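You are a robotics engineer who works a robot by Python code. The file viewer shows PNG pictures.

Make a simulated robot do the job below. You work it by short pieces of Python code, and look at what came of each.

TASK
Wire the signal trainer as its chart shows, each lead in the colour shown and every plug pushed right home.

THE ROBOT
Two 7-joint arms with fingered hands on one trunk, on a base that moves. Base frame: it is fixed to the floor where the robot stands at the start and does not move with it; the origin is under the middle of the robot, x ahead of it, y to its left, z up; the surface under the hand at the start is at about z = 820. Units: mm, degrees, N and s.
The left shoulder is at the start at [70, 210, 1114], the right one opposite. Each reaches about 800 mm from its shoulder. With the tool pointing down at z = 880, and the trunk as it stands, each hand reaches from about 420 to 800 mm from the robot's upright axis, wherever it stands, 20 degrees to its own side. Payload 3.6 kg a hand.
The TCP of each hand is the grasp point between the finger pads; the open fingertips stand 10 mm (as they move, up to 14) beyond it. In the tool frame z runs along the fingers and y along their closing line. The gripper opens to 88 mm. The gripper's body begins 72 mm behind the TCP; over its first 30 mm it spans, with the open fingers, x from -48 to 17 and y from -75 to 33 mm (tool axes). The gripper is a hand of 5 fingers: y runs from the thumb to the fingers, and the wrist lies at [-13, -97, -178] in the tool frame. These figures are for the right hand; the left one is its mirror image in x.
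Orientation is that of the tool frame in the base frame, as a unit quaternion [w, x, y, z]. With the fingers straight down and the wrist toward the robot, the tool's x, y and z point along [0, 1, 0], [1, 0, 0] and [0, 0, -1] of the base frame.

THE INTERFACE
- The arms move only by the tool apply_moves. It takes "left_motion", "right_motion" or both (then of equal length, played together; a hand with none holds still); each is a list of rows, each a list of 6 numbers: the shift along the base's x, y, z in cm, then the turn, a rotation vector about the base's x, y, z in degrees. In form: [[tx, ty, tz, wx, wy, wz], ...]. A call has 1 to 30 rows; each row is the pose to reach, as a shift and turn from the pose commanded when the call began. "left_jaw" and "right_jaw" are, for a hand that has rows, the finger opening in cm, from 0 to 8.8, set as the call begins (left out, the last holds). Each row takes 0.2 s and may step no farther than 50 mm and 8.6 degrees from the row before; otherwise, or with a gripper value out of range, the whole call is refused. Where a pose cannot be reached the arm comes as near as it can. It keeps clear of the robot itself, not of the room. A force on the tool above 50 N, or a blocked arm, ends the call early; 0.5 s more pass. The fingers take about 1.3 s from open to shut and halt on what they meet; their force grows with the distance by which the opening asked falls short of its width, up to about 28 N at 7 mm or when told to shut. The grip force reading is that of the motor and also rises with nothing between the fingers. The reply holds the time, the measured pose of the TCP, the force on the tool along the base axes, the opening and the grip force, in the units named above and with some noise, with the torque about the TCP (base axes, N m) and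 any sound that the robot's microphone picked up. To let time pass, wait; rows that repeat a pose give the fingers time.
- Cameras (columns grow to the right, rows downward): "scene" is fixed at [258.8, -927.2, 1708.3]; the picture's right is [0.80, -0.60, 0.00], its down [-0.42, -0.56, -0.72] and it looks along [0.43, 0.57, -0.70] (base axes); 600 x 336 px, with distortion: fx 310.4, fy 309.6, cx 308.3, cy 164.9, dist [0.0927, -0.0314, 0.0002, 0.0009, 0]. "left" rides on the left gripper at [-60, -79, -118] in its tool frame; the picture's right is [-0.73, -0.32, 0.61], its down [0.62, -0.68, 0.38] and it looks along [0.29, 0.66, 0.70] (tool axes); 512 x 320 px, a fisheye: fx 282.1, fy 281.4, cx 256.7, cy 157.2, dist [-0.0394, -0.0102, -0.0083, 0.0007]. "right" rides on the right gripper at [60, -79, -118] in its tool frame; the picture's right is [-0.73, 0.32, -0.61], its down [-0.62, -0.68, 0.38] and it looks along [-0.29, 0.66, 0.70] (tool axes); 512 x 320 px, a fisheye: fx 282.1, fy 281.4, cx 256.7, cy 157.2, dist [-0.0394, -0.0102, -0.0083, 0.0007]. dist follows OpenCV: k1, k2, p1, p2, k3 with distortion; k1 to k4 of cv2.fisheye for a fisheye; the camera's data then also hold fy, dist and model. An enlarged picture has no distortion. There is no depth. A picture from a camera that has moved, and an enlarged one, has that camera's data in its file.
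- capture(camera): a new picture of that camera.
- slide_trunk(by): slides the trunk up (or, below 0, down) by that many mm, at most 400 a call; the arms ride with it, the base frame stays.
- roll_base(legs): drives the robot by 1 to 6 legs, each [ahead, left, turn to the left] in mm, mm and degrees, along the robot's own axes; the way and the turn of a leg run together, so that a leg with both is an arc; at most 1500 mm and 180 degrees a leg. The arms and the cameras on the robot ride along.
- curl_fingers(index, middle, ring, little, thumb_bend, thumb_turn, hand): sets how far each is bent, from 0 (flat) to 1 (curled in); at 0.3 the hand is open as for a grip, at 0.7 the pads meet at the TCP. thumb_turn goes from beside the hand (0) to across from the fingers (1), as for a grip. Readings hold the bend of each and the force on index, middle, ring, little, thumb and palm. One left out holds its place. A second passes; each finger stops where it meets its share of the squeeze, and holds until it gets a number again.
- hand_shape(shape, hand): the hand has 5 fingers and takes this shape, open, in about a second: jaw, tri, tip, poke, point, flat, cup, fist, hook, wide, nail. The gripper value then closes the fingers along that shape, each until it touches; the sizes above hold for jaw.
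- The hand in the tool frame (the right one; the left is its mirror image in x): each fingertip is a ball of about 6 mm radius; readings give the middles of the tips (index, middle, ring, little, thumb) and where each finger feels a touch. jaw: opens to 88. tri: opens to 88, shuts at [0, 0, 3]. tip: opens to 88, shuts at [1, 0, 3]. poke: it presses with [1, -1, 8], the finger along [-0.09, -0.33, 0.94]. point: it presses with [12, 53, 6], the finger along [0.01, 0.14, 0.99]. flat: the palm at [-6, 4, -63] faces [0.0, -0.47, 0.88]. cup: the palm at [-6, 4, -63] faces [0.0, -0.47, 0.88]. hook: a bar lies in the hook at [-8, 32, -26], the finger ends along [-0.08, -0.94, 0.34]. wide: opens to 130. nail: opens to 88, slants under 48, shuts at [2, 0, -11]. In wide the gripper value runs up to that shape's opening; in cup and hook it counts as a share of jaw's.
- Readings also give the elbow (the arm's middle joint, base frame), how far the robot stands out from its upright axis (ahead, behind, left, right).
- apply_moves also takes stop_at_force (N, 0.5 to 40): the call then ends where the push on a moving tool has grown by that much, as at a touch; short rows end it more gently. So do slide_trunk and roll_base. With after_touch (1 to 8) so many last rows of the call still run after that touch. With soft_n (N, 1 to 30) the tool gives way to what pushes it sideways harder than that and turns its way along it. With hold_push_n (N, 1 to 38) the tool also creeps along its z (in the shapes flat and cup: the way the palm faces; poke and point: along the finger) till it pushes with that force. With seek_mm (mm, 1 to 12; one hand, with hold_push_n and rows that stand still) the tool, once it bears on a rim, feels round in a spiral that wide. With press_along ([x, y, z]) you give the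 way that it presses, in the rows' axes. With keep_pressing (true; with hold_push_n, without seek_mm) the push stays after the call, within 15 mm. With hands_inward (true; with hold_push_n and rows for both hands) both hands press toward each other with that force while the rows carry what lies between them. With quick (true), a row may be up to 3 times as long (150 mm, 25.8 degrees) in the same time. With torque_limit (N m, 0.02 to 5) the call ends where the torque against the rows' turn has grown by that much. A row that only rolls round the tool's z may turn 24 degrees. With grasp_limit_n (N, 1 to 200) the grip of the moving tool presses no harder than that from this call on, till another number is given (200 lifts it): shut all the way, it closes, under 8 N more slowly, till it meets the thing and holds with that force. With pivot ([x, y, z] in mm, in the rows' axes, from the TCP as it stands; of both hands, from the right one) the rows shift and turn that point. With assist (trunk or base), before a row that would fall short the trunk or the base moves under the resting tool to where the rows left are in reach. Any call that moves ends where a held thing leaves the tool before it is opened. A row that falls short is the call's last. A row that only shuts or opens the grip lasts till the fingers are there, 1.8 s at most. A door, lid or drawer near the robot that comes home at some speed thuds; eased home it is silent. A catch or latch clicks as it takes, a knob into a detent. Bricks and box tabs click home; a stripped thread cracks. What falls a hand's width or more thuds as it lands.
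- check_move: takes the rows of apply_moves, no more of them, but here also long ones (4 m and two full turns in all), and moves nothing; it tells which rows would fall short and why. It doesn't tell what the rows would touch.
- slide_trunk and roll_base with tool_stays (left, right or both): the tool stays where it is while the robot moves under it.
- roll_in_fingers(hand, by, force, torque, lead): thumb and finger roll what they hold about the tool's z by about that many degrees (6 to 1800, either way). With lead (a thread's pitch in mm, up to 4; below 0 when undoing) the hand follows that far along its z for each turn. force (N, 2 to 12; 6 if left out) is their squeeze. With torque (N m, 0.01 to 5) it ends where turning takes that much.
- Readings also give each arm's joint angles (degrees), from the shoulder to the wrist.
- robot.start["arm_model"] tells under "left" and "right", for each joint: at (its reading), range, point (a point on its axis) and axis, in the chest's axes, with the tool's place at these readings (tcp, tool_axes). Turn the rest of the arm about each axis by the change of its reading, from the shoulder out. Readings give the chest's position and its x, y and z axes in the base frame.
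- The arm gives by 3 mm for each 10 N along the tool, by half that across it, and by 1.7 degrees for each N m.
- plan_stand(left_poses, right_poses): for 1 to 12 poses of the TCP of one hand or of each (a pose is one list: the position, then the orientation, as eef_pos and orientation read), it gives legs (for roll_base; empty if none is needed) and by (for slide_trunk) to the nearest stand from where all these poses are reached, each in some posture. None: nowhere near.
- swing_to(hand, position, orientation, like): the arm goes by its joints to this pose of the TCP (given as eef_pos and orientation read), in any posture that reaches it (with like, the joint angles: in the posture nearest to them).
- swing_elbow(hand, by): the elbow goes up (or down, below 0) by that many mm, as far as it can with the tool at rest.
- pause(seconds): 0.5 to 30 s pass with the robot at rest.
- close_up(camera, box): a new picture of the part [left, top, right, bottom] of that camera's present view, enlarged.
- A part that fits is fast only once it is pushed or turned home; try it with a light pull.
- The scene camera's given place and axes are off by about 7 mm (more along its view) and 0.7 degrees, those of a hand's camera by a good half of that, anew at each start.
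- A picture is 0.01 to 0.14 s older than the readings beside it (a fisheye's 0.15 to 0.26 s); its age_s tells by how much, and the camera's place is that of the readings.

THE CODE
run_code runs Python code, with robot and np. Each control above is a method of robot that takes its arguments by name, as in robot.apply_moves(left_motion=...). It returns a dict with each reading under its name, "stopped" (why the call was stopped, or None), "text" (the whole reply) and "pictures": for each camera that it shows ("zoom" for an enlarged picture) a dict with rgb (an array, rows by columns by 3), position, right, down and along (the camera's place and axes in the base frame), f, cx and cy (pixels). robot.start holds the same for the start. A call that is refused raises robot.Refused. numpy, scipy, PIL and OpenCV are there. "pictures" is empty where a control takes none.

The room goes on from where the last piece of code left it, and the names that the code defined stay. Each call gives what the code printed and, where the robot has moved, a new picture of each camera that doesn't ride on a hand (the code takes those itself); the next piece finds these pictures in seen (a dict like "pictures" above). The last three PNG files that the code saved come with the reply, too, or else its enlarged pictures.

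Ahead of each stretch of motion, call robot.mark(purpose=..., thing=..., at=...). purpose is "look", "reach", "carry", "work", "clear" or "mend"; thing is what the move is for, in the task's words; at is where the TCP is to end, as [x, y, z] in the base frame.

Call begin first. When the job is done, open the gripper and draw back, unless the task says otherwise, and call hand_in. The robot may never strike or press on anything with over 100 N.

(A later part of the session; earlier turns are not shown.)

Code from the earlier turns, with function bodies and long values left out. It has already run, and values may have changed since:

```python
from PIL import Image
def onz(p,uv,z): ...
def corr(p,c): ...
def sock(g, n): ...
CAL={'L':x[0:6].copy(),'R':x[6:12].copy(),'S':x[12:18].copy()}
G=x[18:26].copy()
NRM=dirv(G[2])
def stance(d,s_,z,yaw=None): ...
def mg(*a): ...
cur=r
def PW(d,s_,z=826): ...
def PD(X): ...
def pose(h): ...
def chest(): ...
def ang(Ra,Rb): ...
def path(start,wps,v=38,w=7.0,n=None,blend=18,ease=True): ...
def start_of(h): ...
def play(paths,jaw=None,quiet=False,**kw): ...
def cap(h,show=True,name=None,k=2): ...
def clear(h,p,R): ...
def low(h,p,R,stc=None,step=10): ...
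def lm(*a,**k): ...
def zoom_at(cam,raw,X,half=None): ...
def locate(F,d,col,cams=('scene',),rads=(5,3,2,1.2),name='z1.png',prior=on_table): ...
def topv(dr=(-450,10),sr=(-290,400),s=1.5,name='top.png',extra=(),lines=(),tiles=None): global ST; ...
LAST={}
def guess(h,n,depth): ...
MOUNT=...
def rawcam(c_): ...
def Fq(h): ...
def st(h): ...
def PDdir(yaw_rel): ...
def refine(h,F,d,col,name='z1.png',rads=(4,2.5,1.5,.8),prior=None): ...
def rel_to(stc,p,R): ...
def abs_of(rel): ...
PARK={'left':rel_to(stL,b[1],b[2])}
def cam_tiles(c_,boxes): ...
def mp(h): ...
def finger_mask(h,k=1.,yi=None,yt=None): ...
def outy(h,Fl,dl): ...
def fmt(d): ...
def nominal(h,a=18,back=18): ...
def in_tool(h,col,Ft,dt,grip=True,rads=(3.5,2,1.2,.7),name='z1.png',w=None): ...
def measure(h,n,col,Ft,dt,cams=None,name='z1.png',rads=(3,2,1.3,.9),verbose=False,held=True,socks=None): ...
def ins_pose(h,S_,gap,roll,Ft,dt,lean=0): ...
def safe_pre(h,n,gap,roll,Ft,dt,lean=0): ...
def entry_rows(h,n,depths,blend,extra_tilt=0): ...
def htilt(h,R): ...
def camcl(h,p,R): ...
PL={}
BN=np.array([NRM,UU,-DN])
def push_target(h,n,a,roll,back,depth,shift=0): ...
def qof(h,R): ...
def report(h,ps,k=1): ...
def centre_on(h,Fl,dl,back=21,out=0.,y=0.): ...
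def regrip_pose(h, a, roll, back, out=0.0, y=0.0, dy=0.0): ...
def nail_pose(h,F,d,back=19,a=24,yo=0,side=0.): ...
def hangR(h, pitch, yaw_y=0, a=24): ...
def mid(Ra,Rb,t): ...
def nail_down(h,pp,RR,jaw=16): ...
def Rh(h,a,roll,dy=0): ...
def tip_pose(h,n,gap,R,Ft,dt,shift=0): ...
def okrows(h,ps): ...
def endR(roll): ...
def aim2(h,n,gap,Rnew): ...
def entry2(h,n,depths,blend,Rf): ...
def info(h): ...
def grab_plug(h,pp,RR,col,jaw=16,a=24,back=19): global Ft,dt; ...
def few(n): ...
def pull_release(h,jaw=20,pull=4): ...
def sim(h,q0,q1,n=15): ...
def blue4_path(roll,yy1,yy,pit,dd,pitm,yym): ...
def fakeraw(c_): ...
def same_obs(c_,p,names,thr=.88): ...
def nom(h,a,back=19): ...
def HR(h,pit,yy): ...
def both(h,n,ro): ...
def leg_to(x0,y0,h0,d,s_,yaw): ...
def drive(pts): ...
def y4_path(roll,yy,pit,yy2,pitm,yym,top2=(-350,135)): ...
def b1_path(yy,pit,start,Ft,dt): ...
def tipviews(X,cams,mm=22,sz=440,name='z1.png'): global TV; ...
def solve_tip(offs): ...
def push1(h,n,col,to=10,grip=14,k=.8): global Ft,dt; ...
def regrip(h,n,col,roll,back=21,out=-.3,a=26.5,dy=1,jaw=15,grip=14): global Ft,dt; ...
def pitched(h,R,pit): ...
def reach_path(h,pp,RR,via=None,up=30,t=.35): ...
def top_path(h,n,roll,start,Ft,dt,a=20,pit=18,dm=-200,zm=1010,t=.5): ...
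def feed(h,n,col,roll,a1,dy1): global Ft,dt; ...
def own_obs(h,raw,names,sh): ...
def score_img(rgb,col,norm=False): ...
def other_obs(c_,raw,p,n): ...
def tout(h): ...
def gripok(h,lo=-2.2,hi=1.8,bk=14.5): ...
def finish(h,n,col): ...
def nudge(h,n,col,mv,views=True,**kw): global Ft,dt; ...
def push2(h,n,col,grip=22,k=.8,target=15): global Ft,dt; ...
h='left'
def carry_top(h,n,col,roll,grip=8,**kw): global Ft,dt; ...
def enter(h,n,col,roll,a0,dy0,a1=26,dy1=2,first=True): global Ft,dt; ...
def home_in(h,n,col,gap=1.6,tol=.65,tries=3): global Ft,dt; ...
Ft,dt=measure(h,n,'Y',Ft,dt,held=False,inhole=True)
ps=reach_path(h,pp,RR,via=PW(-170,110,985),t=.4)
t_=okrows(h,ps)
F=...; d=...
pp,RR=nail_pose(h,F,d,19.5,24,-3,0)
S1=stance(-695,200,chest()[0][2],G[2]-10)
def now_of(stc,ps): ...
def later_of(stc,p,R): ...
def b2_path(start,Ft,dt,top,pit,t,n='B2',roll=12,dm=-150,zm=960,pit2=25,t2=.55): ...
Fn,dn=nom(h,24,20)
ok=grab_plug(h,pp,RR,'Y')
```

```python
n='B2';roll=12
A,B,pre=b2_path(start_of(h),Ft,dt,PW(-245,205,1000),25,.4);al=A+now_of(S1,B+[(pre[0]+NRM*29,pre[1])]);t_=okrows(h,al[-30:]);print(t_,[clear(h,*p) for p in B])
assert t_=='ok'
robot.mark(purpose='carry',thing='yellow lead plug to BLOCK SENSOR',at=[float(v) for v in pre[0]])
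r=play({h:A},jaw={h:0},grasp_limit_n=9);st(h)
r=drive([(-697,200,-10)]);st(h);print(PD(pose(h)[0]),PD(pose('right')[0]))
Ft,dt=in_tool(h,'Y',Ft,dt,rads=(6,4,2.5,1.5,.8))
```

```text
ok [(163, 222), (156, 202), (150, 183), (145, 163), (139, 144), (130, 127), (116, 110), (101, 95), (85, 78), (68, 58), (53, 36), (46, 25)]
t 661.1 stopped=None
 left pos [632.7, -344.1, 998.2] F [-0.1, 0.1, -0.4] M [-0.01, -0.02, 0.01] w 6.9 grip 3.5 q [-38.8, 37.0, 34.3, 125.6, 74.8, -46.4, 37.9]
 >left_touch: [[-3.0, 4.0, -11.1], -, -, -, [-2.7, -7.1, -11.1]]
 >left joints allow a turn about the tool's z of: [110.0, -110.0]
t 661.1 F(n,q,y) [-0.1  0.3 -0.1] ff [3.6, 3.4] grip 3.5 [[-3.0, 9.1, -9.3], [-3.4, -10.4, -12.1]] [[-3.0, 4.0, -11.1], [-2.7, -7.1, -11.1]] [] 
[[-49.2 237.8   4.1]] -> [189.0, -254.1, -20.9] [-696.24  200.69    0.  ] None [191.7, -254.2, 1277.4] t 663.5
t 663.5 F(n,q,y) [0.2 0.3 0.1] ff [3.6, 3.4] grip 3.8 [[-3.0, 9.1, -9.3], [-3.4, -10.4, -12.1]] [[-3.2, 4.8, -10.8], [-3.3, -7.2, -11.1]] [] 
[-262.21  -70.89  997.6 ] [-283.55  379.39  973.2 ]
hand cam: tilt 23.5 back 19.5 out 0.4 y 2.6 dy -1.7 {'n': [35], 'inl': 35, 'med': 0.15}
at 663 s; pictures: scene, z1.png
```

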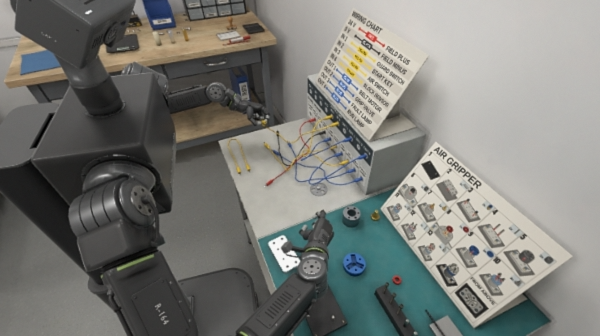

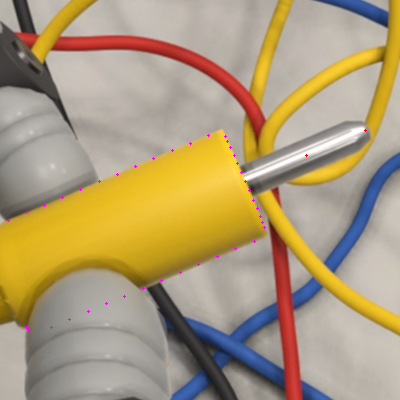

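```python
pre=tip_pose(h,n,9,Rh(h,24,roll,1),Ft,dt,BN.T@[-3,0,0]);s2=start_of(h)
B=path(s2,[(PW(-150,-108,960),mid(s2[1],pre[1],.6)),(pre[0]-NRM*32+[0,0,24],pre[1]),pre],v=40,w=8,blend=25)
t_=okrows(h,B+[(pre[0]+NRM*29,pre[1])]);print(len(B),t_);assert t_=='ok'
r=play({h:B+[B[-1]]});st(h)
LAST['shift']=BN.T@[-3,0,0];LAST['h']=h
Ft,dt=in_tool(h,'Y',Ft,dt,name=None,rads=(6,4,2.5,1.5,.8))
Ft,dt=measure(h,n,'Y',Ft,dt,verbose=True,rads=(4,3,2,1.3,.9));info(h)
```

```text
12 ok
t 666.6 stopped=None
 left pos [896.8, -60.3, 866.4] F [0.6, -0.4, 0.5] M [0.01, 0.0, 0.0] w 6.0 grip 4.3 q [33.7, 39.4, -34.5, 69.3, 16.5, -76.8, 125.2]
 >left_touch: [[-3.8, 4.5, -9.8], -, -, -, [-3.0, -7.2, -11.4]]
 >left joints allow a turn about the tool's z of: [160.0, -60.0]
t 666.6 F(n,q,y) [ 0.7 -0.4 -0.4] ff [4.0, 4.0] grip 4.3 [[-3.0, 9.1, -9.3], [-3.4, -10.4, -12.1]] [[-3.8, 4.5, -9.8], [-3.0, -7.2, -11.4]] [] 
hand cam: tilt 22.0 back 19.8 out 0.5 y 2.1 dy -0.2 {'n': [35], 'inl': 35, 'med': 0.18}
left B1 0.81(0.1,0.0) B2 0.95(-0.0,-0.0)
scene B2 0.94(0.1,-0.1) T3 0.95(0.0,-0.0)
right   T2 0.95(-0.7,2.2)
B2 tip(n,right,up) [-8.2 -0.8  1.6] sd 0.5 dir 0.5 0.7 | tilt 23.4 back 19.8 out -0.4 y 1.6 dy 0.5 | shift [-1.3  0.3 -0.3] [29, 21, 16] [2, 2, 1] med 0.32
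hand tilt/dy [23.9  1.1] cam 34 q [33.7, 39.4, -34.5, 69.3, 16.5, -76.8, 125.2]
at 667 s; pictures: scene, z1.png
```

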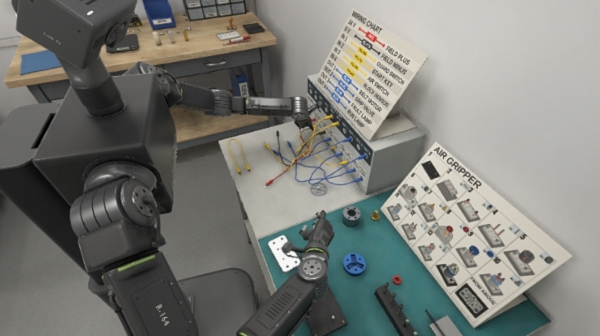

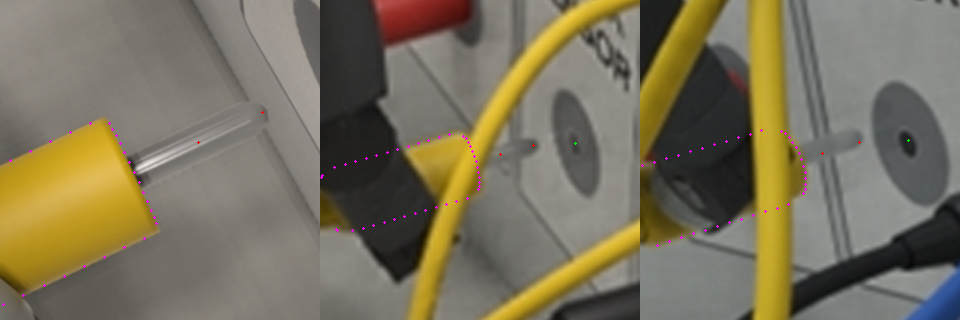

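```python
robot.mark(purpose='work',thing='push the yellow plug into BLOCK SENSOR',at=[float(v) for v in tip_pose(h,n,-13.5,Rh(h,26,12,1),Ft,dt)[0]])
tg=aim2(h,n,2.5,Rh(h,24,roll,1));r=play({h:path(start_of(h),[tg],v=5,w=3,n=3)+[tg]},quiet=True)
Ft,dt=measure(h,n,'Y',Ft,dt,verbose=True,name='z2.png');tipviews(sock(G,n)-NRM*3,('scene','right'),mm=24)
```

```text
left B1 0.81(0.1,0.0) B2 0.92(-0.0,-0.0)
scene B2 0.94(-0.0,0.2) T3 0.94(-0.1,0.1)
right   T2 0.97(-1.1,2.3)
B2 tip(n,right,up) [-2.3  2.7  0.6] sd 0.5 dir 1.7 1.9 | tilt 22.4 back 20.2 out -0.2 y 1.7 dy -1.1 | shift [-2.5  0.8 -1.2] [29, 22, 19] [2, 2, 1] med 0.23
at 668 s; pictures: scene, z2.png, z1.png
```

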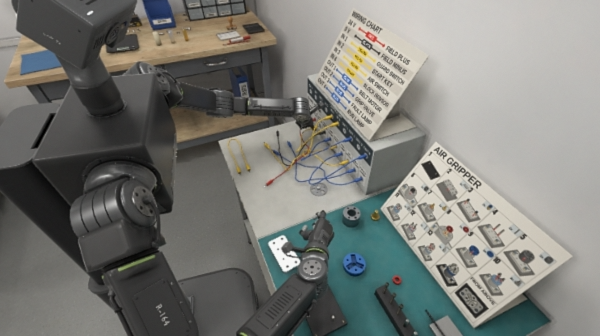

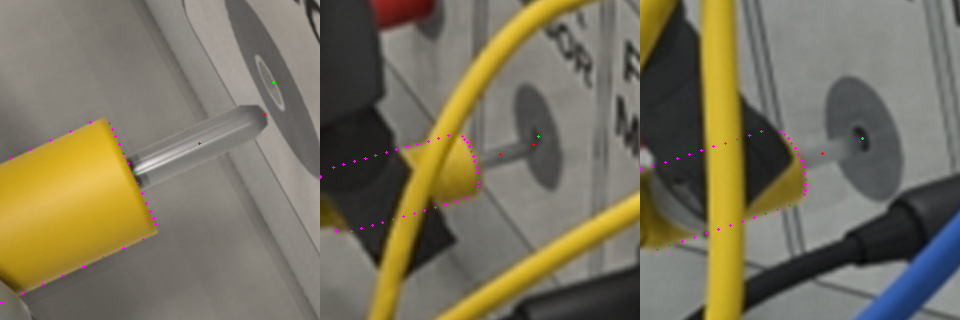

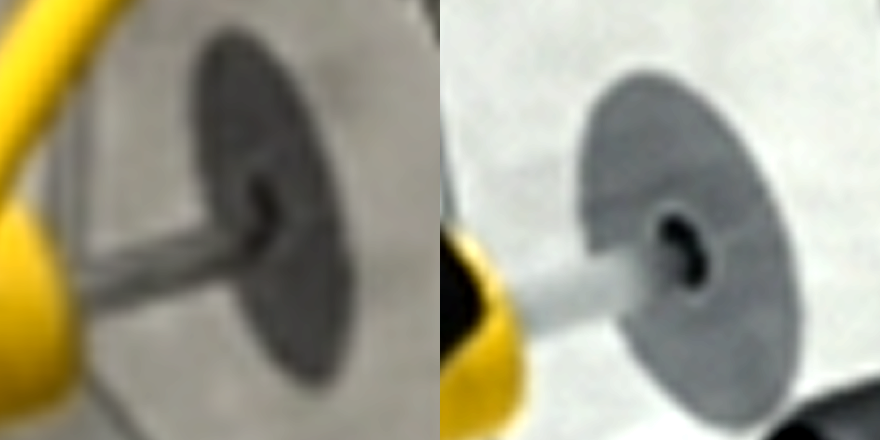

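```python
enter(h,n,'Y',roll,24,1,26,2,first=False);gripok(h)
```

```text
B2 tip(n,right,up) [-1.8  1.1 -0.1] sd 0.5 dir 1.7 1.6 | tilt 22.7 back 20.2 out -0.1 y 1.4 dy -1.0 | shift [-1.8  1.  -0.3] [29, 23, 21] [2, 2, 1] med 0.20
B2 tip(n,right,up) [-1.3 -0.3 -0.1] sd 0.5 dir 1.7 1.6 | tilt 22.8 back 20.1 out 0.0 y 1.5 dy -1.0 | shift [-1.7  1.2 -0.4] [29, 23, 20] [2, 2, 1] med 0.22
hand tilt/dy [24.  1.] cam 27 q [34.9, 38.3, -34.8, 66.6, 15.7, -75.7, 124.5]
t 670.9 F(n,q,y) [-1.6 -0.  -0.4] ff [3.7, 3.8] grip 3.4 [[-3.0, 9.1, -9.3], [-3.4, -10.4, -12.1]] [[-3.3, 5.3, -10.2], [-2.1, -7.0, -10.6]] [] 
B2 tip(n,right,up) [ 2.6 -0.2 -0.1] sd 0.5 dir 0.7 1.7 | tilt 24.6 back 19.6 out -0.1 y 1.6 dy 0.8 | shift [-0.9  1.7  0.9] [28, 22, 20] [2, 2, 1] med 0.18
out by touch 0.1, blended 0.0
at 671 s; pictures: scene, z1.png
```

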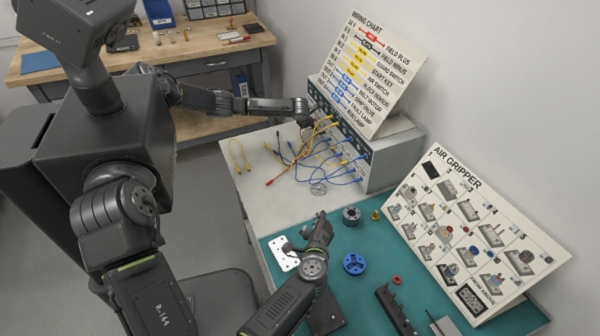

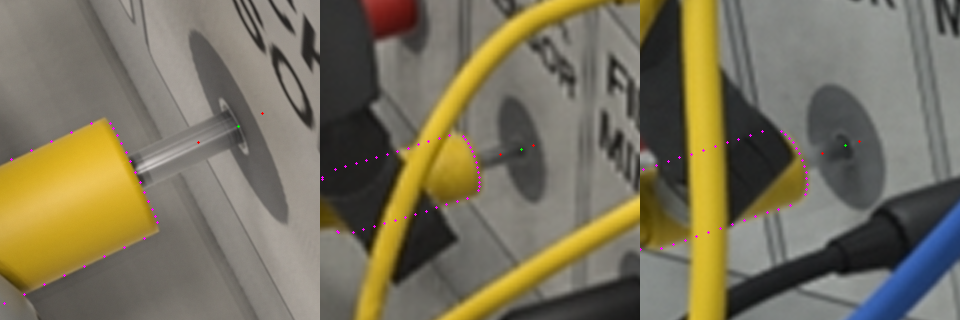

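```python
finish(h,n,'Y')
```

```text
out by touch 0.1, blended 0.0 
t 672.6 F(n,q,y) [-4.7 -0.1  0.8] ff [12.3, 11.5] grip 14.4 [[-3.7, 8.1, -11.6], [-2.2, -11.0, -12.2]] [[-3.6, 4.1, -8.5], [-1.4, -6.8, -9.1]] [] 
B2 tip(n,right,up) [ 7.6 -0.   0.1] sd 0.2 dir -0.1 1.0 | tilt 25.2 back 17.4 out 0.6 y 1.4 dy 1.8 | shift [-1.5 -0.  -1.2] [29, 22, 15] [2, 2, 1] med 0.27
out by touch 1.6, blended 1.3 
t 674.4 F(n,q,y) [-12.6  -0.8  -0.1] ff [20.4, 19.8] grip 22.7 [[-3.7, 8.1, -11.6], [-0.3, -10.1, -11.3]] [[-2.0, 4.7, -7.4], [0.0, -6.5, -9.5]] ['heard: snap'] 
B2 tip(n,right,up) [13.5  0.1  0.3] sd 0.2 dir 0.6 1.6 | tilt 24.7 back 15.9 out 0.8 y 2.2 dy 0.7 | shift [-1.7  1.5  0.1] [28, 23, 15] [2, 4, 1] med 0.41
hand tilt/dy [26.1  1.6] cam 14 q [38.0, 35.6, -34.8, 60.2, 14.2, -71.4, 123.5]
at 674 s; pictures: scene, z1.png
```

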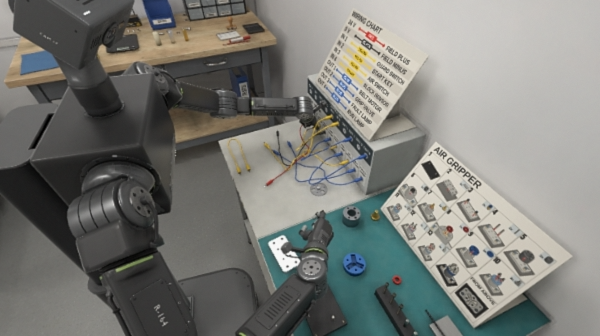

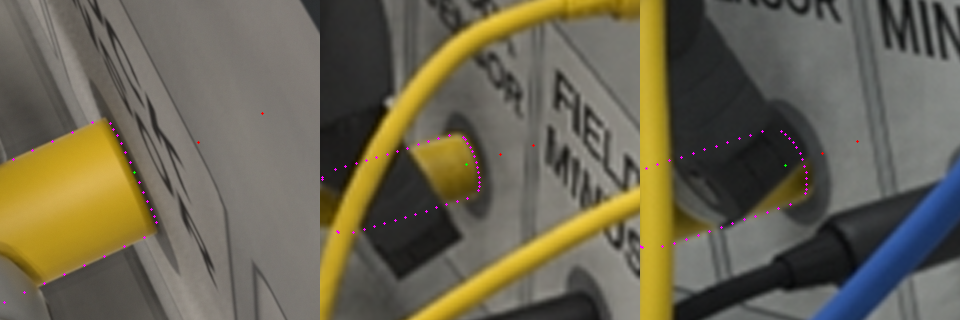

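```python
pull_release(h,16,4)
Ft,dt=guess(h,n,13.5);Ft,dt=measure(h,n,'Y',Ft,dt,held=False,inhole=True)
topv(dr=(-450,10),sr=(-290,300),s=1.6)
```

```text
pull 4.1 N [20.1, 18.9]
B2 tip(n,right,up) [13.5 -0.1  0.1] sd 0.2 dir -0.6 0.8 | tilt 25.2 back 19.1 out 1.2 y 2.5 dy 2.4 | shift [-1.4  0.6  0.2] [34, 23, 17] [1, 4, 1] med 0.29
at 678 s; pictures: scene, z1.png, top.png
```

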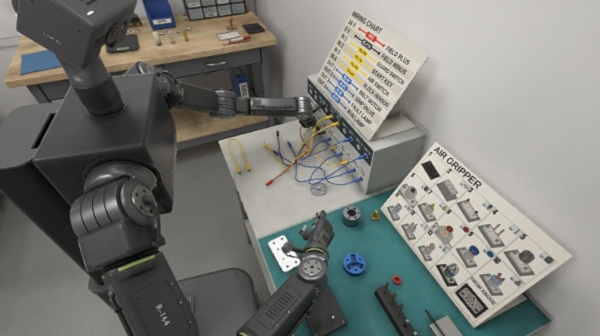

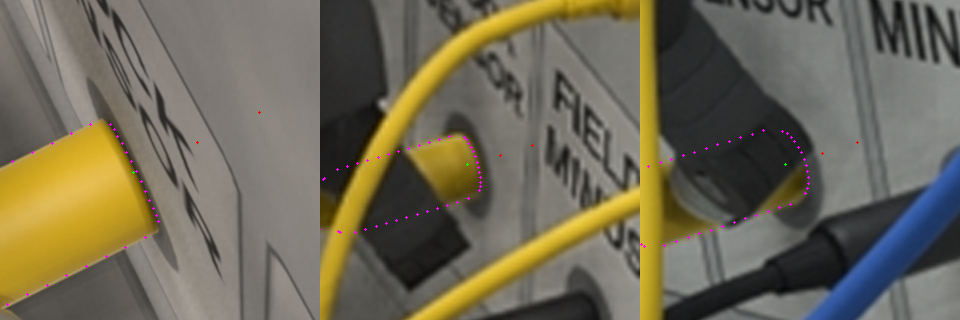

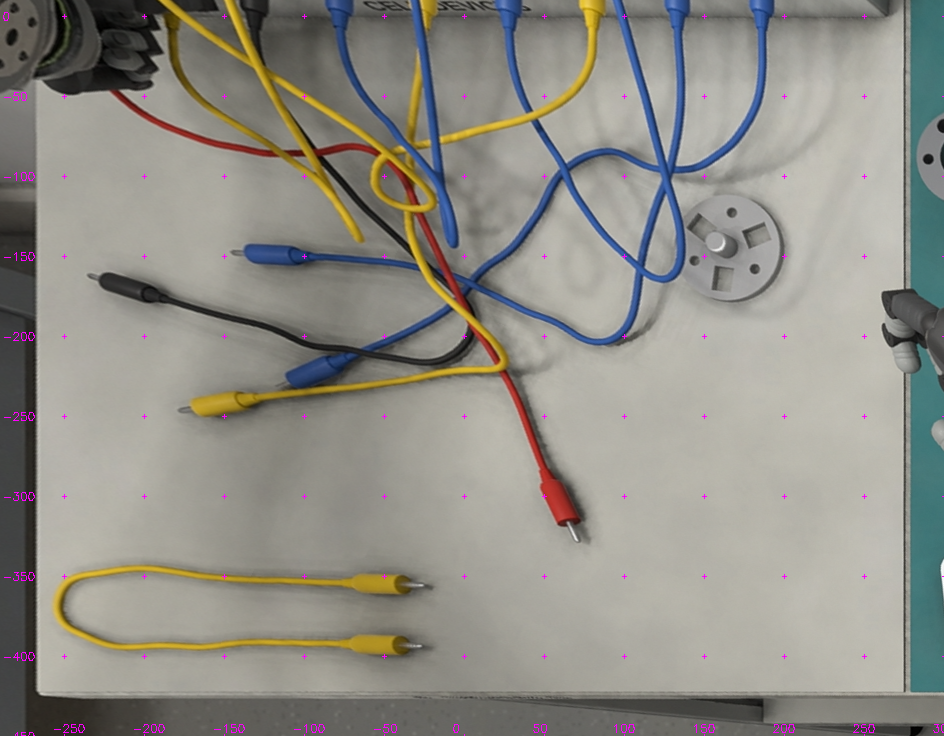

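```python
PL['blue8']=locate(PW(-148,-137),PDdir(90),'B',name=None)
PL['blue9']=locate(PW(-228,-110),PDdir(112),'B',name=None)
PL['y5']=locate(PW(-243,-168),PDdir(97),'Y',name=None)
PL['black']=locate(PW(-166,-226),PDdir(70),'K',name=None)
def both2(h,n,ro,a=20): return [tip_pose(h,n,-19,Rh(h,a,ro,2),*nom(h,a)),tip_pose(h,n,9,Rh(h,a-4,ro,2),*nom(h,a-4))]
hh='right'
jobs={k:[nail_pose(hh,*PL[k],19.5,24,4)] for k in('black','y5','blue8','blue9')}
for n_,ro in (('T1',50),('T1',12),('T2',45),('T2',12),('T6',45),('T6',12),('T8',12)): jobs[n_+'_%d'%ro]=both2(hh,n_,ro)
for s_,yw in ((-150,9),(-224,9),(-300,9),(-300,20),(-380,12),(-450,14)):
    stc=stance(-700,s_,1276,G[2]+yw)
    print(s_,yw,{k:(min(lm(hh,*p,stc) for p in v),min(mg(hh,*p,stc,20) for p in v)) for k,v in jobs.items()})
hh='left';jobs={}
for n_,ro in (('T3',12),('T3',45),('T0',40),('T0',60),('T2',12),('T2',45),('T1',45)): jobs[n_+'_%d'%ro]=both2(hh,n_,ro)
jobs['B0']=both(hh,'B0',38)
for s_,yw in ((200,-10),(230,-14),(100,-10),(0,-10),(-100,-10),(-224,9)):
    stc=stance(-697,s_,1276,G[2]+yw)
    print(s_,yw,{k:(min(lm(hh,*p,stc) for p in v),min(mg(hh,*p,stc,20) for p in v)) for k,v in jobs.items()})
```

```text
F [788.68 -33.65 826.09] panel [-149.14 -129.3   826.09] yaw 76.2 pitch -0.2 {'n': [47], 'inl': 47, 'med': 0.72}
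F [705.78 -44.08 826.1 ] panel [-228.57 -103.37  826.1 ] yaw 104.1 pitch -0.1 {'n': [47], 'inl': 44, 'med': 0.42}
F [700.97  16.74 826.09] panel [-244.8  -162.18  826.09] yaw 89.0 pitch -0.2 {'n': [47], 'inl': 47, 'med': 0.87}
F [788.37  57.12 826.09] panel [-166.63 -218.38  826.09] yaw 62.0 pitch 0.0 {'n': [47], 'inl': 47, 'med': 0.68}
-150 9 {'black': (25, 26), 'y5': (42, 42), 'blue8': (45, 45), 'blue9': (50, 50), 'T1_50': (18, 29), 'T1_12': (-1, -1), 'T2_45': (13, 25), 'T2_12': (-1, 6), 'T6_45': (17, 23), 'T6_12': (-1, 13), 'T8_12': (0, 16)}
-224 9 {'black': (28, 30), 'y5': (40, 40), 'blue8': (53, 50), 'blue9': (51, 51), 'T1_50': (17, 29), 'T1_12': (-1, 7), 'T2_45': (13, 25), 'T2_12': (-1, 9), 'T6_45': (15, 21), 'T6_12': (-1, 15), 'T8_12': (15, 20)}
-300 9 {'black': (35, 37), 'y5': (41, 41), 'blue8': (56, 56), 'blue9': (54, 54), 'T1_50': (16, 28), 'T1_12': (-1, 10), 'T2_45': (12, 24), 'T2_12': (-1, 11), 'T6_45': (16, 26), 'T6_12': (13, 18), 'T8_12': (23, 29)}
-300 20 {'black': (35, 35), 'y5': (36, 36), 'blue8': (50, 50), 'blue9': (51, 51), 'T1_50': (21, 28), 'T1_12': (-1, 9), 'T2_45': (17, 23), 'T2_12': (-1, 9), 'T6_45': (5, 27), 'T6_12': (18, 23), 'T8_12': (18, 32)}
-380 12 {'black': (45, 45), 'y5': (45, 45), 'blue8': (61, 61), 'blue9': (44, 52), 'T1_50': (19, 26), 'T1_12': (-1, 12), 'T2_45': (16, 22), 'T2_12': (-1, 13), 'T6_45': (14, 15), 'T6_12': (22, 28), 'T8_12': (14, 14)}
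-450 14 {'black': (47, 47), 'y5': (40, 53), 'blue8': (58, 58), 'blue9': (32, 44), 'T1_50': (22, 23), 'T1_12': (-1, 12), 'T2_45': (19, 21), 'T2_12': (-1, 13), 'T6_45': (-1, -1), 'T6_12': (22, 31), 'T8_12': (-1, -1)}
200 -10 {'T3_12': (-1, 13), 'T3_45': (16, 22), 'T0_40': (14, 23), 'T0_60': (-1, -1), 'T2_12': (-1, 14), 'T2_45': (19, 22), 'T1_45': (17, 26), 'B0': (27, 27)}
230 -14 {'T3_12': (-1, 11), 'T3_45': (20, 21), 'T0_40': (17, 21), 'T0_60': (-1, -1), 'T2_12': (10, 17), 'T2_45': (18, 24), 'T1_45': (19, 24), 'B0': (18, 18)}
100 -10 {'T3_12': (-1, 11), 'T3_45': (11, 24), 'T0_40': (12, 22), 'T0_60': (20, 28), 'T2_12': (-1, 13), 'T2_45': (17, 23), 'T1_45': (16, 22), 'B0': (33, 33)}
0 -10 {'T3_12': (-1, 7), 'T3_45': (12, 24), 'T0_40': (14, 20), 'T0_60': (23, 29), 'T2_12': (-1, 9), 'T2_45': (12, 25), 'T1_45': (11, 24), 'B0': (28, 33)}
-100 -10 {'T3_12': (-1, 2), 'T3_45': (12, 23), 'T0_40': (8, 21), 'T0_60': (22, 35), 'T2_12': (-1, 4), 'T2_45': (12, 24), 'T1_45': (12, 24), 'B0': (20, 31)}
-224 9 {'T3_12': (-1, -1), 'T3_45': (-1, -1), 'T0_40': (-1, -1), 'T0_60': (-1, -1), 'T2_12': (-1, -1), 'T2_45': (-1, -1), 'T1_45': (-1, -1), 'B0': (-1, -1)}
at 678 s; pictures: 3337_zoom.png, 3339_zoom.png, 3341_zoom.png
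```

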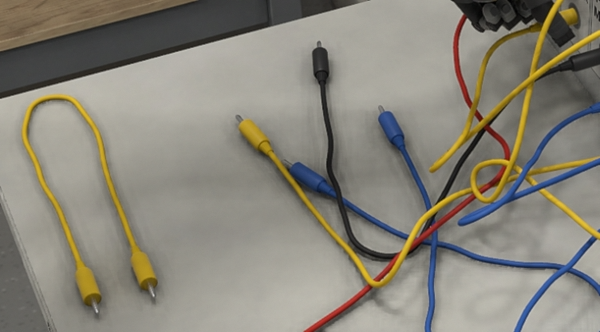

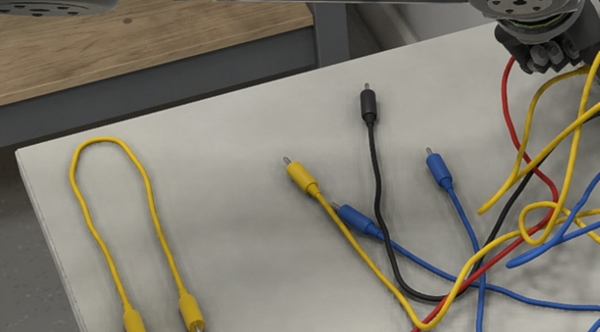

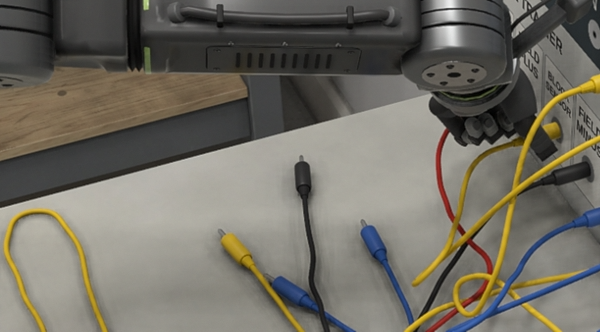

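```python
sc=corr(rawcam('scene'),CAL['S'])
for z in (750,820,900): print(z,[onz(sc,np.array(uv,float),z).round() for uv in ((8,84),(140,62),(276,42))])
print('floor',[onz(sc,np.array(uv,float),0).round() for uv in ((180,150),(265,125))])
print(PARK)
for s_,yw in ((-224,9),(-300,14),(-330,14)):
    stc=stance(-700,s_,1276,G[2]+yw);p=stc[0]+stc[1]@PARK['left'][0];R=stc[1]@PARK['left'][1];cp=p+R@MOUNT['left'][0]
    print(s_,stc[0].round(),'tcp',p.round(),PD(p).round(),'cam',PD(cp).round(),low('left',p,R,stc))
    for n_ in ('T1','T2','T6','T8'):
        v=(R@MOUNT['left'][1]).T@(sock(G,n_)-cp);print('  ',n_,np.degrees(np.arctan2(v[:2],v[2])).round(),round(np.linalg.norm(v)))
print(cur['stands out'])
```

```text
750 [array([-165., 1341.,  750.]), array([ 491., 1236.,  750.]), array([1365., 1027.,  750.])]
820 [array([-135., 1177.,  820.]), array([ 473., 1078.,  820.]), array([1284.,  885.,  820.])]
900 [array([-100.,  988.,  900.]), array([454., 899., 900.]), array([1192.,  722.,  900.])]
floor [array([ 515., 1220.,   -0.]), array([1244., 1121.,    0.])]
{'left': (array([ 467.88,   75.39, -334.1 ]), array([[ 0.32,  0.94, -0.13],
       [ 0.46, -0.28, -0.85],
       [-0.83,  0.21, -0.52]])), 'right': (array([ 434.14, -104.75, -298.9 ]), array([[-0.55,  0.82, -0.18],
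       [ 0.41,  0.45,  0.79],
       [ 0.73,  0.36, -0.58]]))}
-224 [ 266.  164. 1276.] tcp [736. 223. 942.] [-250. -372.  942.] cam [-341. -453. 1036.] (np.float64(46.1270599286032), array([ 14.66,  40.96, -37.09,  97.87, 105.75, -30.61,  -9.61]), array([ 151.98,  398.9 , -229.2 ]), array([ 404.92,  258.46, -273.27]))
   T1 [  8. -20.] 443
   T2 [ 13. -20.] 475
   T6 [ 26. -17.] 630
   T8 [ 30. -16.] 715
-300 [ 280.  238. 1276.] tcp [743. 339. 942.] [-264. -486.  942.] cam [-362. -559. 1036.] (np.float64(46.1270599286032), array([ 14.66,  40.96, -37.09,  97.87, 105.75, -30.61,  -9.61]), array([ 151.98,  398.9 , -229.2 ]), array([ 404.92,  258.46, -273.27]))
   T1 [ 21. -18.] 530
   T2 [ 24. -17.] 568
   T6 [ 34. -15.] 732
   T8 [ 37. -14.] 819
-330 [ 286.  268. 1276.] tcp [749. 368. 942.] [-264. -516.  942.] cam [-362. -589. 1036.] (np.float64(46.1270599286032), array([ 14.66,  40.96, -37.09,  97.87, 105.75, -30.61,  -9.61]), array([ 151.98,  398.9 , -229.2 ]), array([ 404.92,  258.46, -273.27]))
   T1 [ 23. -18.] 553
   T2 [ 26. -17.] 591
   T6 [ 35. -15.] 758
   T8 [ 38. -14.] 846
[634.0, 267.0, 491.0, 526.0]
at 678 s; pictures: none, as the robot has not moved
```

```python
SL=(-702,-315,16);S1=stance(SL[0],SL[1],chest()[0][2],G[2]+SL[2])
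hh='right'
print({k:(min(lm(hh,*p,S1) for p in v)) for k,v in dict(T6=both2(hh,'T6',12),T8=both2(hh,'T8',12),T1=both2(hh,'T1',50),T2=both2(hh,'T2',45)).items()})
# left
p0,R0=start_of('left');pk=abs_of(PARK['left']);q0=qof('left',R0)
psL=path((p0,R0),[(p0-q0*32-NRM*14,R0),(PW(-150,-95,965),mid(R0,pk[1],.2)),(PW(-225,20,975),mid(R0,pk[1],.55)),pk],w=8,v=42,blend=22)
print(len(psL),okrows('left',psL),[clear('left',*p) for p in psL[::2]],PD(pk[0]))
# right
F,d=PL['blue8'];pp,RR=nail_pose(hh,F,d,19.5,24,4)
rdy=now_of(S1,[(PW(-215,-120,975),RR)])[0]
psR=path(start_of(hh),[rdy],w=8,n=len(psL));print(PD(rdy[0]),ang(start_of(hh)[1],RR),okrows(hh,psR))
Fn,dn=nom(hh,24,20)
for kw in (dict(a=18,pit=30,dm=-200,zm=1020,t=.45),dict(a=18,pit=15,dm=-200,zm=1010,t=.6)):
    a_,pre=top_path(hh,'T6',12,(pp+[0,0,21],RR),Fn,dn,**kw)
    ch=psR[1::3]+[rdy]+now_of(S1,[(pp+[0,0,80],RR),(pp,RR)]+a_+[(pre[0]+NRM*29,pre[1])]);print(len(ch),okrows(hh,ch[-30:]))
```

```text
{'T6': 19, 'T8': 20, 'T1': 21, 'T2': 17}
18 ok [(63, 15), (108, 74), (138, 132), (141, 157), (141, 180), (137, 192), (127, 185), (117, 176), (109, 161)] [-217.83  209.52  941.83]
[-339.41  591.27  974.  ] 40.80430001312738 ok
27 ok
26 ok
at 678 s; pictures: scene
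```

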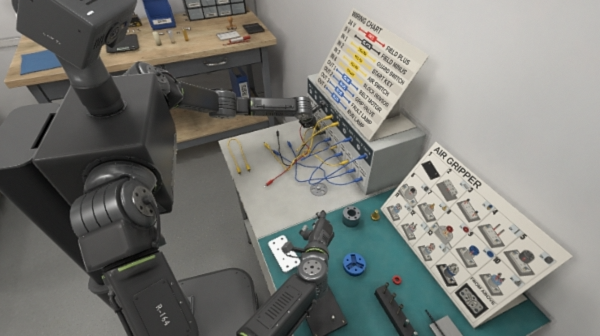

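```python
psL=path((p0,R0),[(p0-q0*32-NRM*14,R0),(PW(-170,-105,965),mid(R0,pk[1],.2)),(PW(-238,15,975),mid(R0,pk[1],.55)),pk],w=8,v=42,blend=22)
psR=path(start_of(hh),[rdy],w=8,n=len(psL));assert okrows('left',psL)=='ok'
robot.mark(purpose='reach',thing='free plug of the blue BELT MOTOR lead',at=[float(v) for v in pp])
r=play({'left':psL,'right':psR},jaw={'right':16})
r=drive([(-714,-57,3),(-705,-315,16)])
print(PD(pose('left')[0]),PD(pose('right')[0]))
cap('left')
```

```text
t 683.0 stopped=None
 left pos [656.4, -352.2, 943.7] F [-0.1, 0.2, 0.2] M [-0.01, 0.03, 0.01] w 16.2 grip 0.0 q [49.8, 54.1, -88.2, 98.4, 11.3, 13.7, 105.4]
 right pos [465.0, -705.9, 973.0] F [-0.3, 0.6, -0.1] M [0.0, 0.0, 0.02] w 15.8 grip 0.0 q [23.5, 92.8, -56.1, 126.4, 33.3, -27.9, 90.3]
 >left joints allow a turn about the tool's z of: [80.0, -170.0]
 >right joints allow a turn about the tool's z of: [60.0, -20.0]
[[-33.5 256.7  13. ]
 [ 51.6 253.5  13. ]] -> [278.0, 249.8, 5.9] [-704.25 -310.95    0.  ] None [278.8, 253.3, 1276.2] t 687.0
[-277.73 -521.71  942.7 ] [-211.96 -125.6   973.6 ]
at 687 s; pictures: scene, left.png
```

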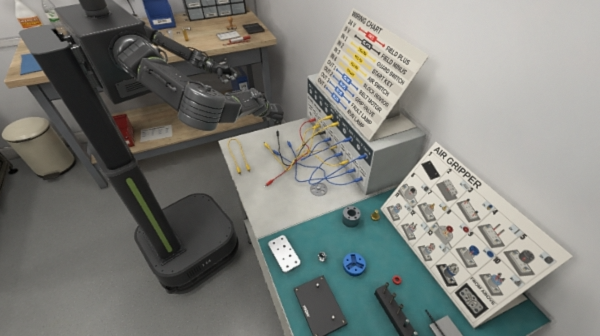

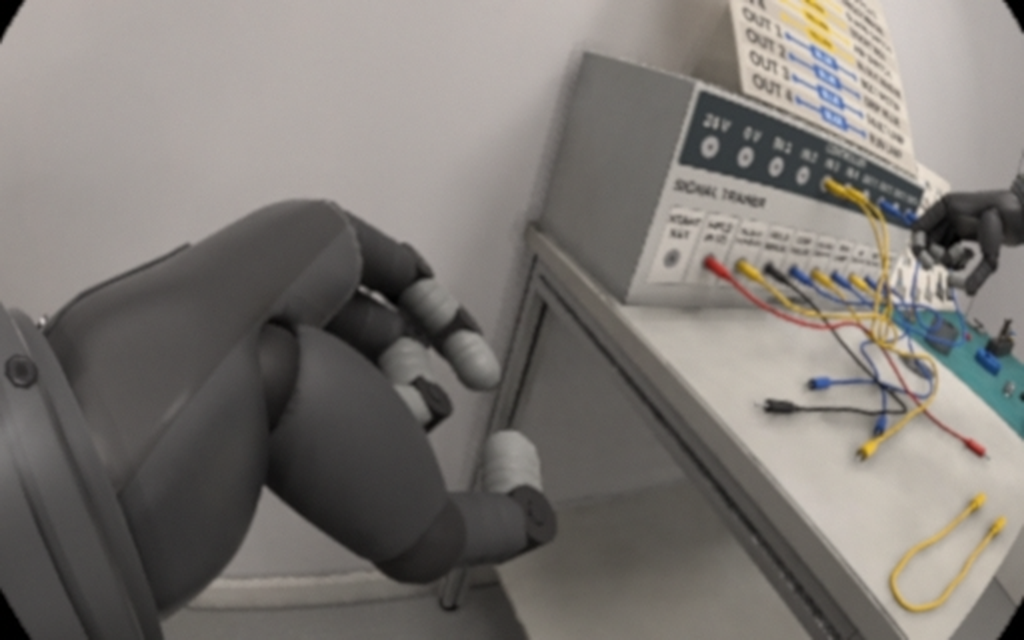

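```python
h='right';F,d=PL['blue8'];pp,RR=nail_pose(h,F,d,19.5,24,4)
ps=path(start_of(h),[(pp+[0,0,75]-NRM*14,RR),(pp+[0,0,26],RR)],w=8)
a_,pre=top_path(h,'T6',12,(pp+[0,0,21],RR),Fn,dn,a=18,pit=30,dm=-200,zm=1020,t=.45)
t_=okrows(h,(ps+[(pp,RR)]+a_+[(pre[0]+NRM*29,pre[1])])[-30:]);print(len(ps),len(a_),t_,[clear(h,*p) for p in ps])
if t_=='ok':
    r=play({h:ps+[ps[-1]]})
    F,d,i_=refine(h,F,d,'B');print(PD(F));cap('right')
```

```text
6 17 ok [(145, 165), (118, 149), (91, 133), (63, 121), (40, 114), (29, 111)]
t 688.7 stopped=None
 right pos [783.2, -51.8, 843.4] F [-0.2, -0.2, 0.5] M [0.02, 0.02, -0.01] w 15.8 grip 0.0 q [22.0, 71.2, -59.9, 96.4, 32.3, -18.1, 77.8]
 >right joints allow a turn about the tool's z of: [160.0, -10.0]
moved by [ 1.46  0.89 -2.21] yaw 76.2 -> 76.5 pitch 0.5 {'n': [27], 'inl': 27, 'med': 0.71}
[-147.88 -130.46  823.88]
at 689 s; pictures: scene, z1.png, right.png
```

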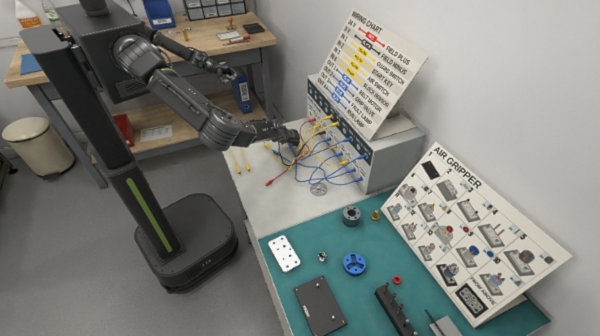

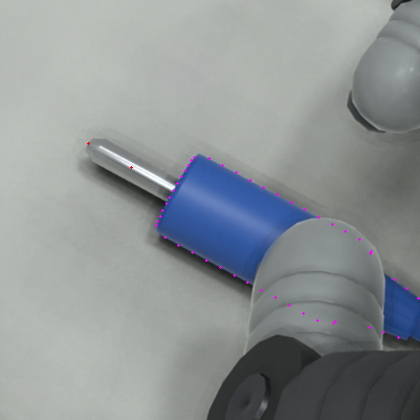

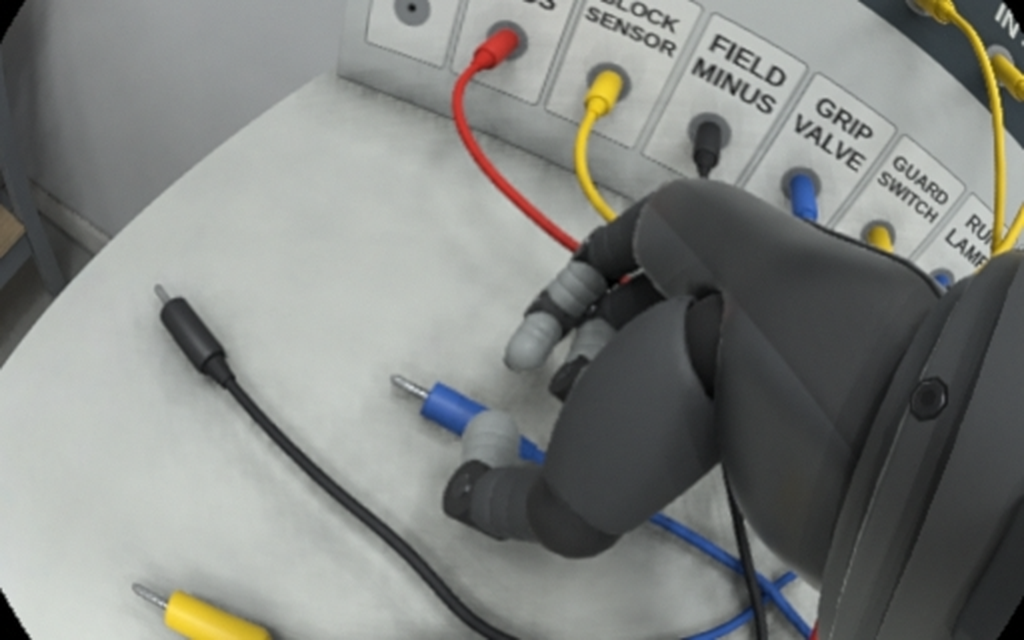

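```python
pp,RR=nail_pose(h,F,d,19.5,24,4)
ok=grab_plug(h,pp,RR,'B');print(ok)
```

```text
tips [7.4, 29.7, 30.2, 31.7, 9.4] None True [-1.0, 0.0, 0.2]
t 693.2 F(n,q,y) [-0.   2.7 -0. ] ff [5.2, 6.9] grip 4.9 [[3.2, 8.5, -9.8], [1.6, -11.2, -12.0]] [[1.7, 4.8, -9.7], [0.7, -8.2, -9.8]] [] 
tips [5.9, 7.2]
t 694.4 F(n,q,y) [ 0.9 -0.2  0.9] ff [2.7, 2.9] grip 3.5 [[3.0, 9.4, -10.5], [1.6, -11.2, -12.0]] [[2.9, 3.7, -9.6], [1.9, -6.8, -12.0]] [] 
hand cam: tilt 21.5 back 17.0 out 0.7 y -0.8 dy 0.8 {'n': [27], 'inl': 27, 'med': 0.11}
True
at 694 s; pictures: scene, z1.png
```

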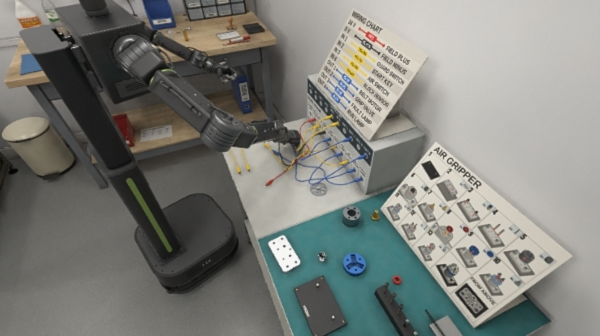

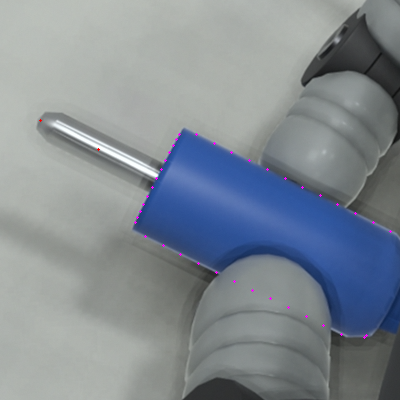

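```python
def top2(h,n,roll,start,Ft,dt,vias,a=18,pit=25,ts=(.12,.55),sh=-2.5):
    pre=tip_pose(h,n,9,Rh(h,a,roll,0),Ft,dt,BN.T@[sh,0,0]);p0,R0=start
    W=[(PW(*v),pitched(h,mid(R0,pre[1],t),pit*k)) for v,t,k in zip(vias,ts,(.7,1,1))]+[(pre[0]-NRM*50+[0,0,14],pre[1]),pre]
    return path(start,W,v=40,w=8,blend=25),pre
def carry2(h,n,col,roll,vias,grip=10,thing='',**kw):
    global Ft,dt
    a,pre=top2(h,n,roll,start_of(h),Ft,dt,vias,**kw);t_=okrows(h,(a+[(pre[0]+NRM*29,pre[1])])[-30:]);print(len(a),t_,min(clear(h,*p)[1] for p in a))
    if t_!='ok': return False
    robot.mark(purpose='carry',thing=thing,at=[float(v) for v in pre[0]])
    r=play({h:a+[a[-1]]},jaw={h:0},grasp_limit_n=grip);st(h)
    LAST['shift']=BN.T@[-2.5,0,0];LAST['h']=h
    Ft,dt=in_tool(h,col,Ft,dt,name=None,rads=(6,4,2.5,1.5,.8))
    Ft,dt=measure(h,n,col,Ft,dt,verbose=True,rads=(4,3,2,1.3,.9));info(h);return True
n='T6';roll=12
carry2(h,n,'B',roll,[(-170,-108,940),(-165,-10,1025)],grip=11,thing='blue lead plug to OUT1',a=19)
```

```text
17 ok 28
t 698.6 stopped=None
 right pos [861.9, -254.6, 981.4] F [-0.2, 0.8, -0.1] M [0.0, 0.01, -0.02] w 6.1 grip 5.8 q [52.6, 68.0, -58.6, 76.5, 47.8, -79.5, 125.2]
 >right_touch: [[3.0, 4.7, -10.0], -, -, -, [3.3, -7.6, -11.5]]
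 >right joints allow a turn about the tool's z of: [50.0, -80.0]
t 698.6 F(n,q,y) [-0.3  0.3 -0.7] ff [4.7, 4.7] grip 5.8 [[2.9, 7.9, -10.2], [3.4, -12.8, -11.9]] [[3.0, 4.7, -10.0], [3.3, -7.6, -11.5]] [] 
hand cam: tilt 5.7 back 18.0 out 1.8 y -0.4 dy 1.7 {'n': [23], 'inl': 15, 'med': 1.02}
right T6 0.88(-0.1,0.0) B6 0.85(0.0,0.0)
scene T6 0.95(0.1,0.0) T8 0.96(0.1,-0.0)
left   
T6 tip(n,right,up) [-10.4   3.8   4.7] sd 1.7 dir 6.1 9.5 | tilt 8.3 back 17.3 out 2.9 y 0.7 dy 3.8 | shift [-4.4  0.6  0.6] [23, 1, 32] [2, 2, 0] med 0.45
hand tilt/dy [19.  -0.1] cam 21 q [52.6, 68.0, -58.6, 76.5, 47.8, -79.5, 125.2]
at 699 s; pictures: scene, z1.png
```

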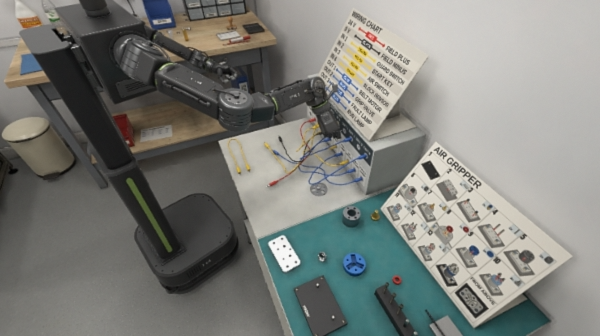

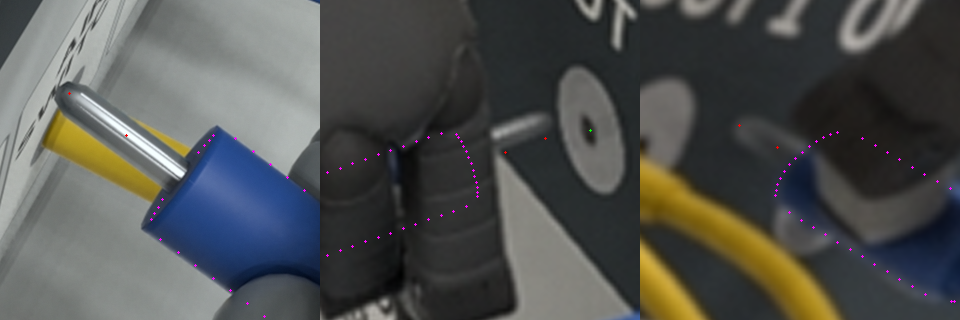

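```python
for a0 in (0,):
    Ft,dt=in_tool(h,'B',*nom(h,a0,18),rads=(5,3,2,1.2,.7),name='z2.png')
Ft,dt=in_tool(h,'B',Ft,dt,rads=(2,1.2,.7),name='z2.png')
Ft,dt=measure(h,n,'B',Ft,dt,verbose=True,rads=(2,1.3,.9));info(h)
tipviews(sock(G,n)-NRM*6,('scene','left'),mm=36,name='z3.png');print([np.round(J,1) for J in TV])
```

```text
hand cam: tilt -6.9 back 16.5 out 4.2 y 1.4 dy -7.9 {'n': [23], 'inl': 17, 'med': 0.87}
hand cam: tilt 20.3 back 18.0 out -1.0 y -2.3 dy 11.9 {'n': [24], 'inl': 23, 'med': 0.91}
right T6 0.88(-0.0,-0.1) B6 0.85(0.0,0.2)
scene T6 0.96(-0.0,-0.0) T8 0.96(-0.0,-0.1)
left   
T6 tip(n,right,up) [-9.8  3.9  4.4] sd 1.7 dir 6.2 9.5 | tilt 8.3 back 17.9 out 2.7 y 0.5 dy 3.9 | shift [-4.4  0.7  0. ] [23, 0, 33] [2, 2, 0] med 0.41
hand tilt/dy [19.  -0.1] cam 21 q [52.6, 68.0, -58.6, 76.5, 47.8, -79.5, 125.2]
[array([[10.7,  6. ,  1. ],
       [-3.1,  7. , -9.6]]), array([[-11.7,   7. ,   7.1],
       [ -4. ,   1.3, -11.9]])]
at 699 s; pictures: z2.png, z1.png, z3.png
```

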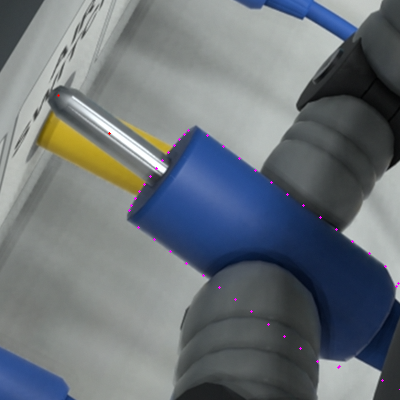

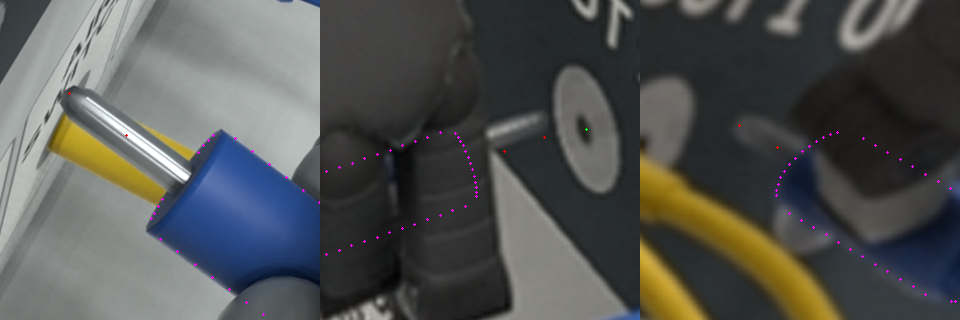

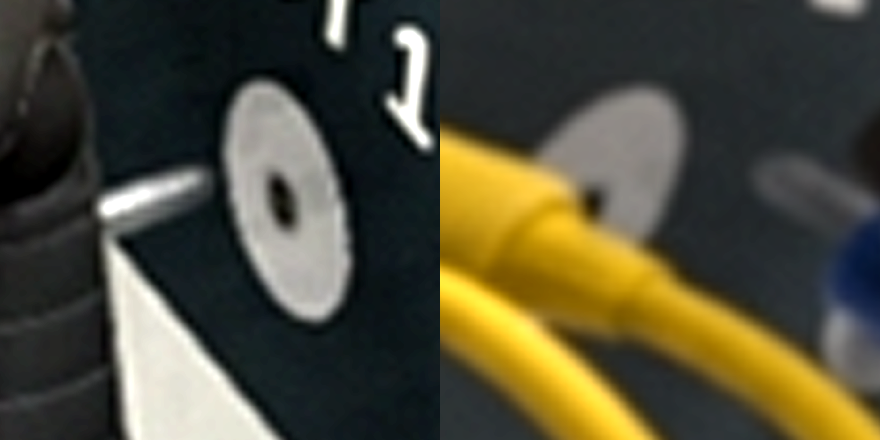

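```python
x=solve_tip([(-70,-26),(160,-30)])
raw=rawcam(h);pt,Rt=pose(h);Fw=pt+Rt@Ft
q=zoom_at(h,raw,Fw-Rt@dt*8,1.0);S_=score_img(q['rgb'],'B');print(q['rgb'].shape,S_.min(),S_.max())
Sn=score_img(q['rgb'],'B',True);print(Sn.min(),Sn.max())
vis=lambda S:np.repeat(np.clip((S-S.min())/(S.max()-S.min())*255,0,255).astype(np.uint8)[...,None],3,2)
Image.fromarray(np.vstack([q['rgb'],vis(S_),vis(Sn)])).save('z1.png')
```

```text
tip-hole (n,right,up) [-8.5  2.   6.2] res [-3.  7. -2. -7.]
(512, 512, 3) -169.064 110.40159
-150.05829 62.0
at 699 s; pictures: z1.png
```

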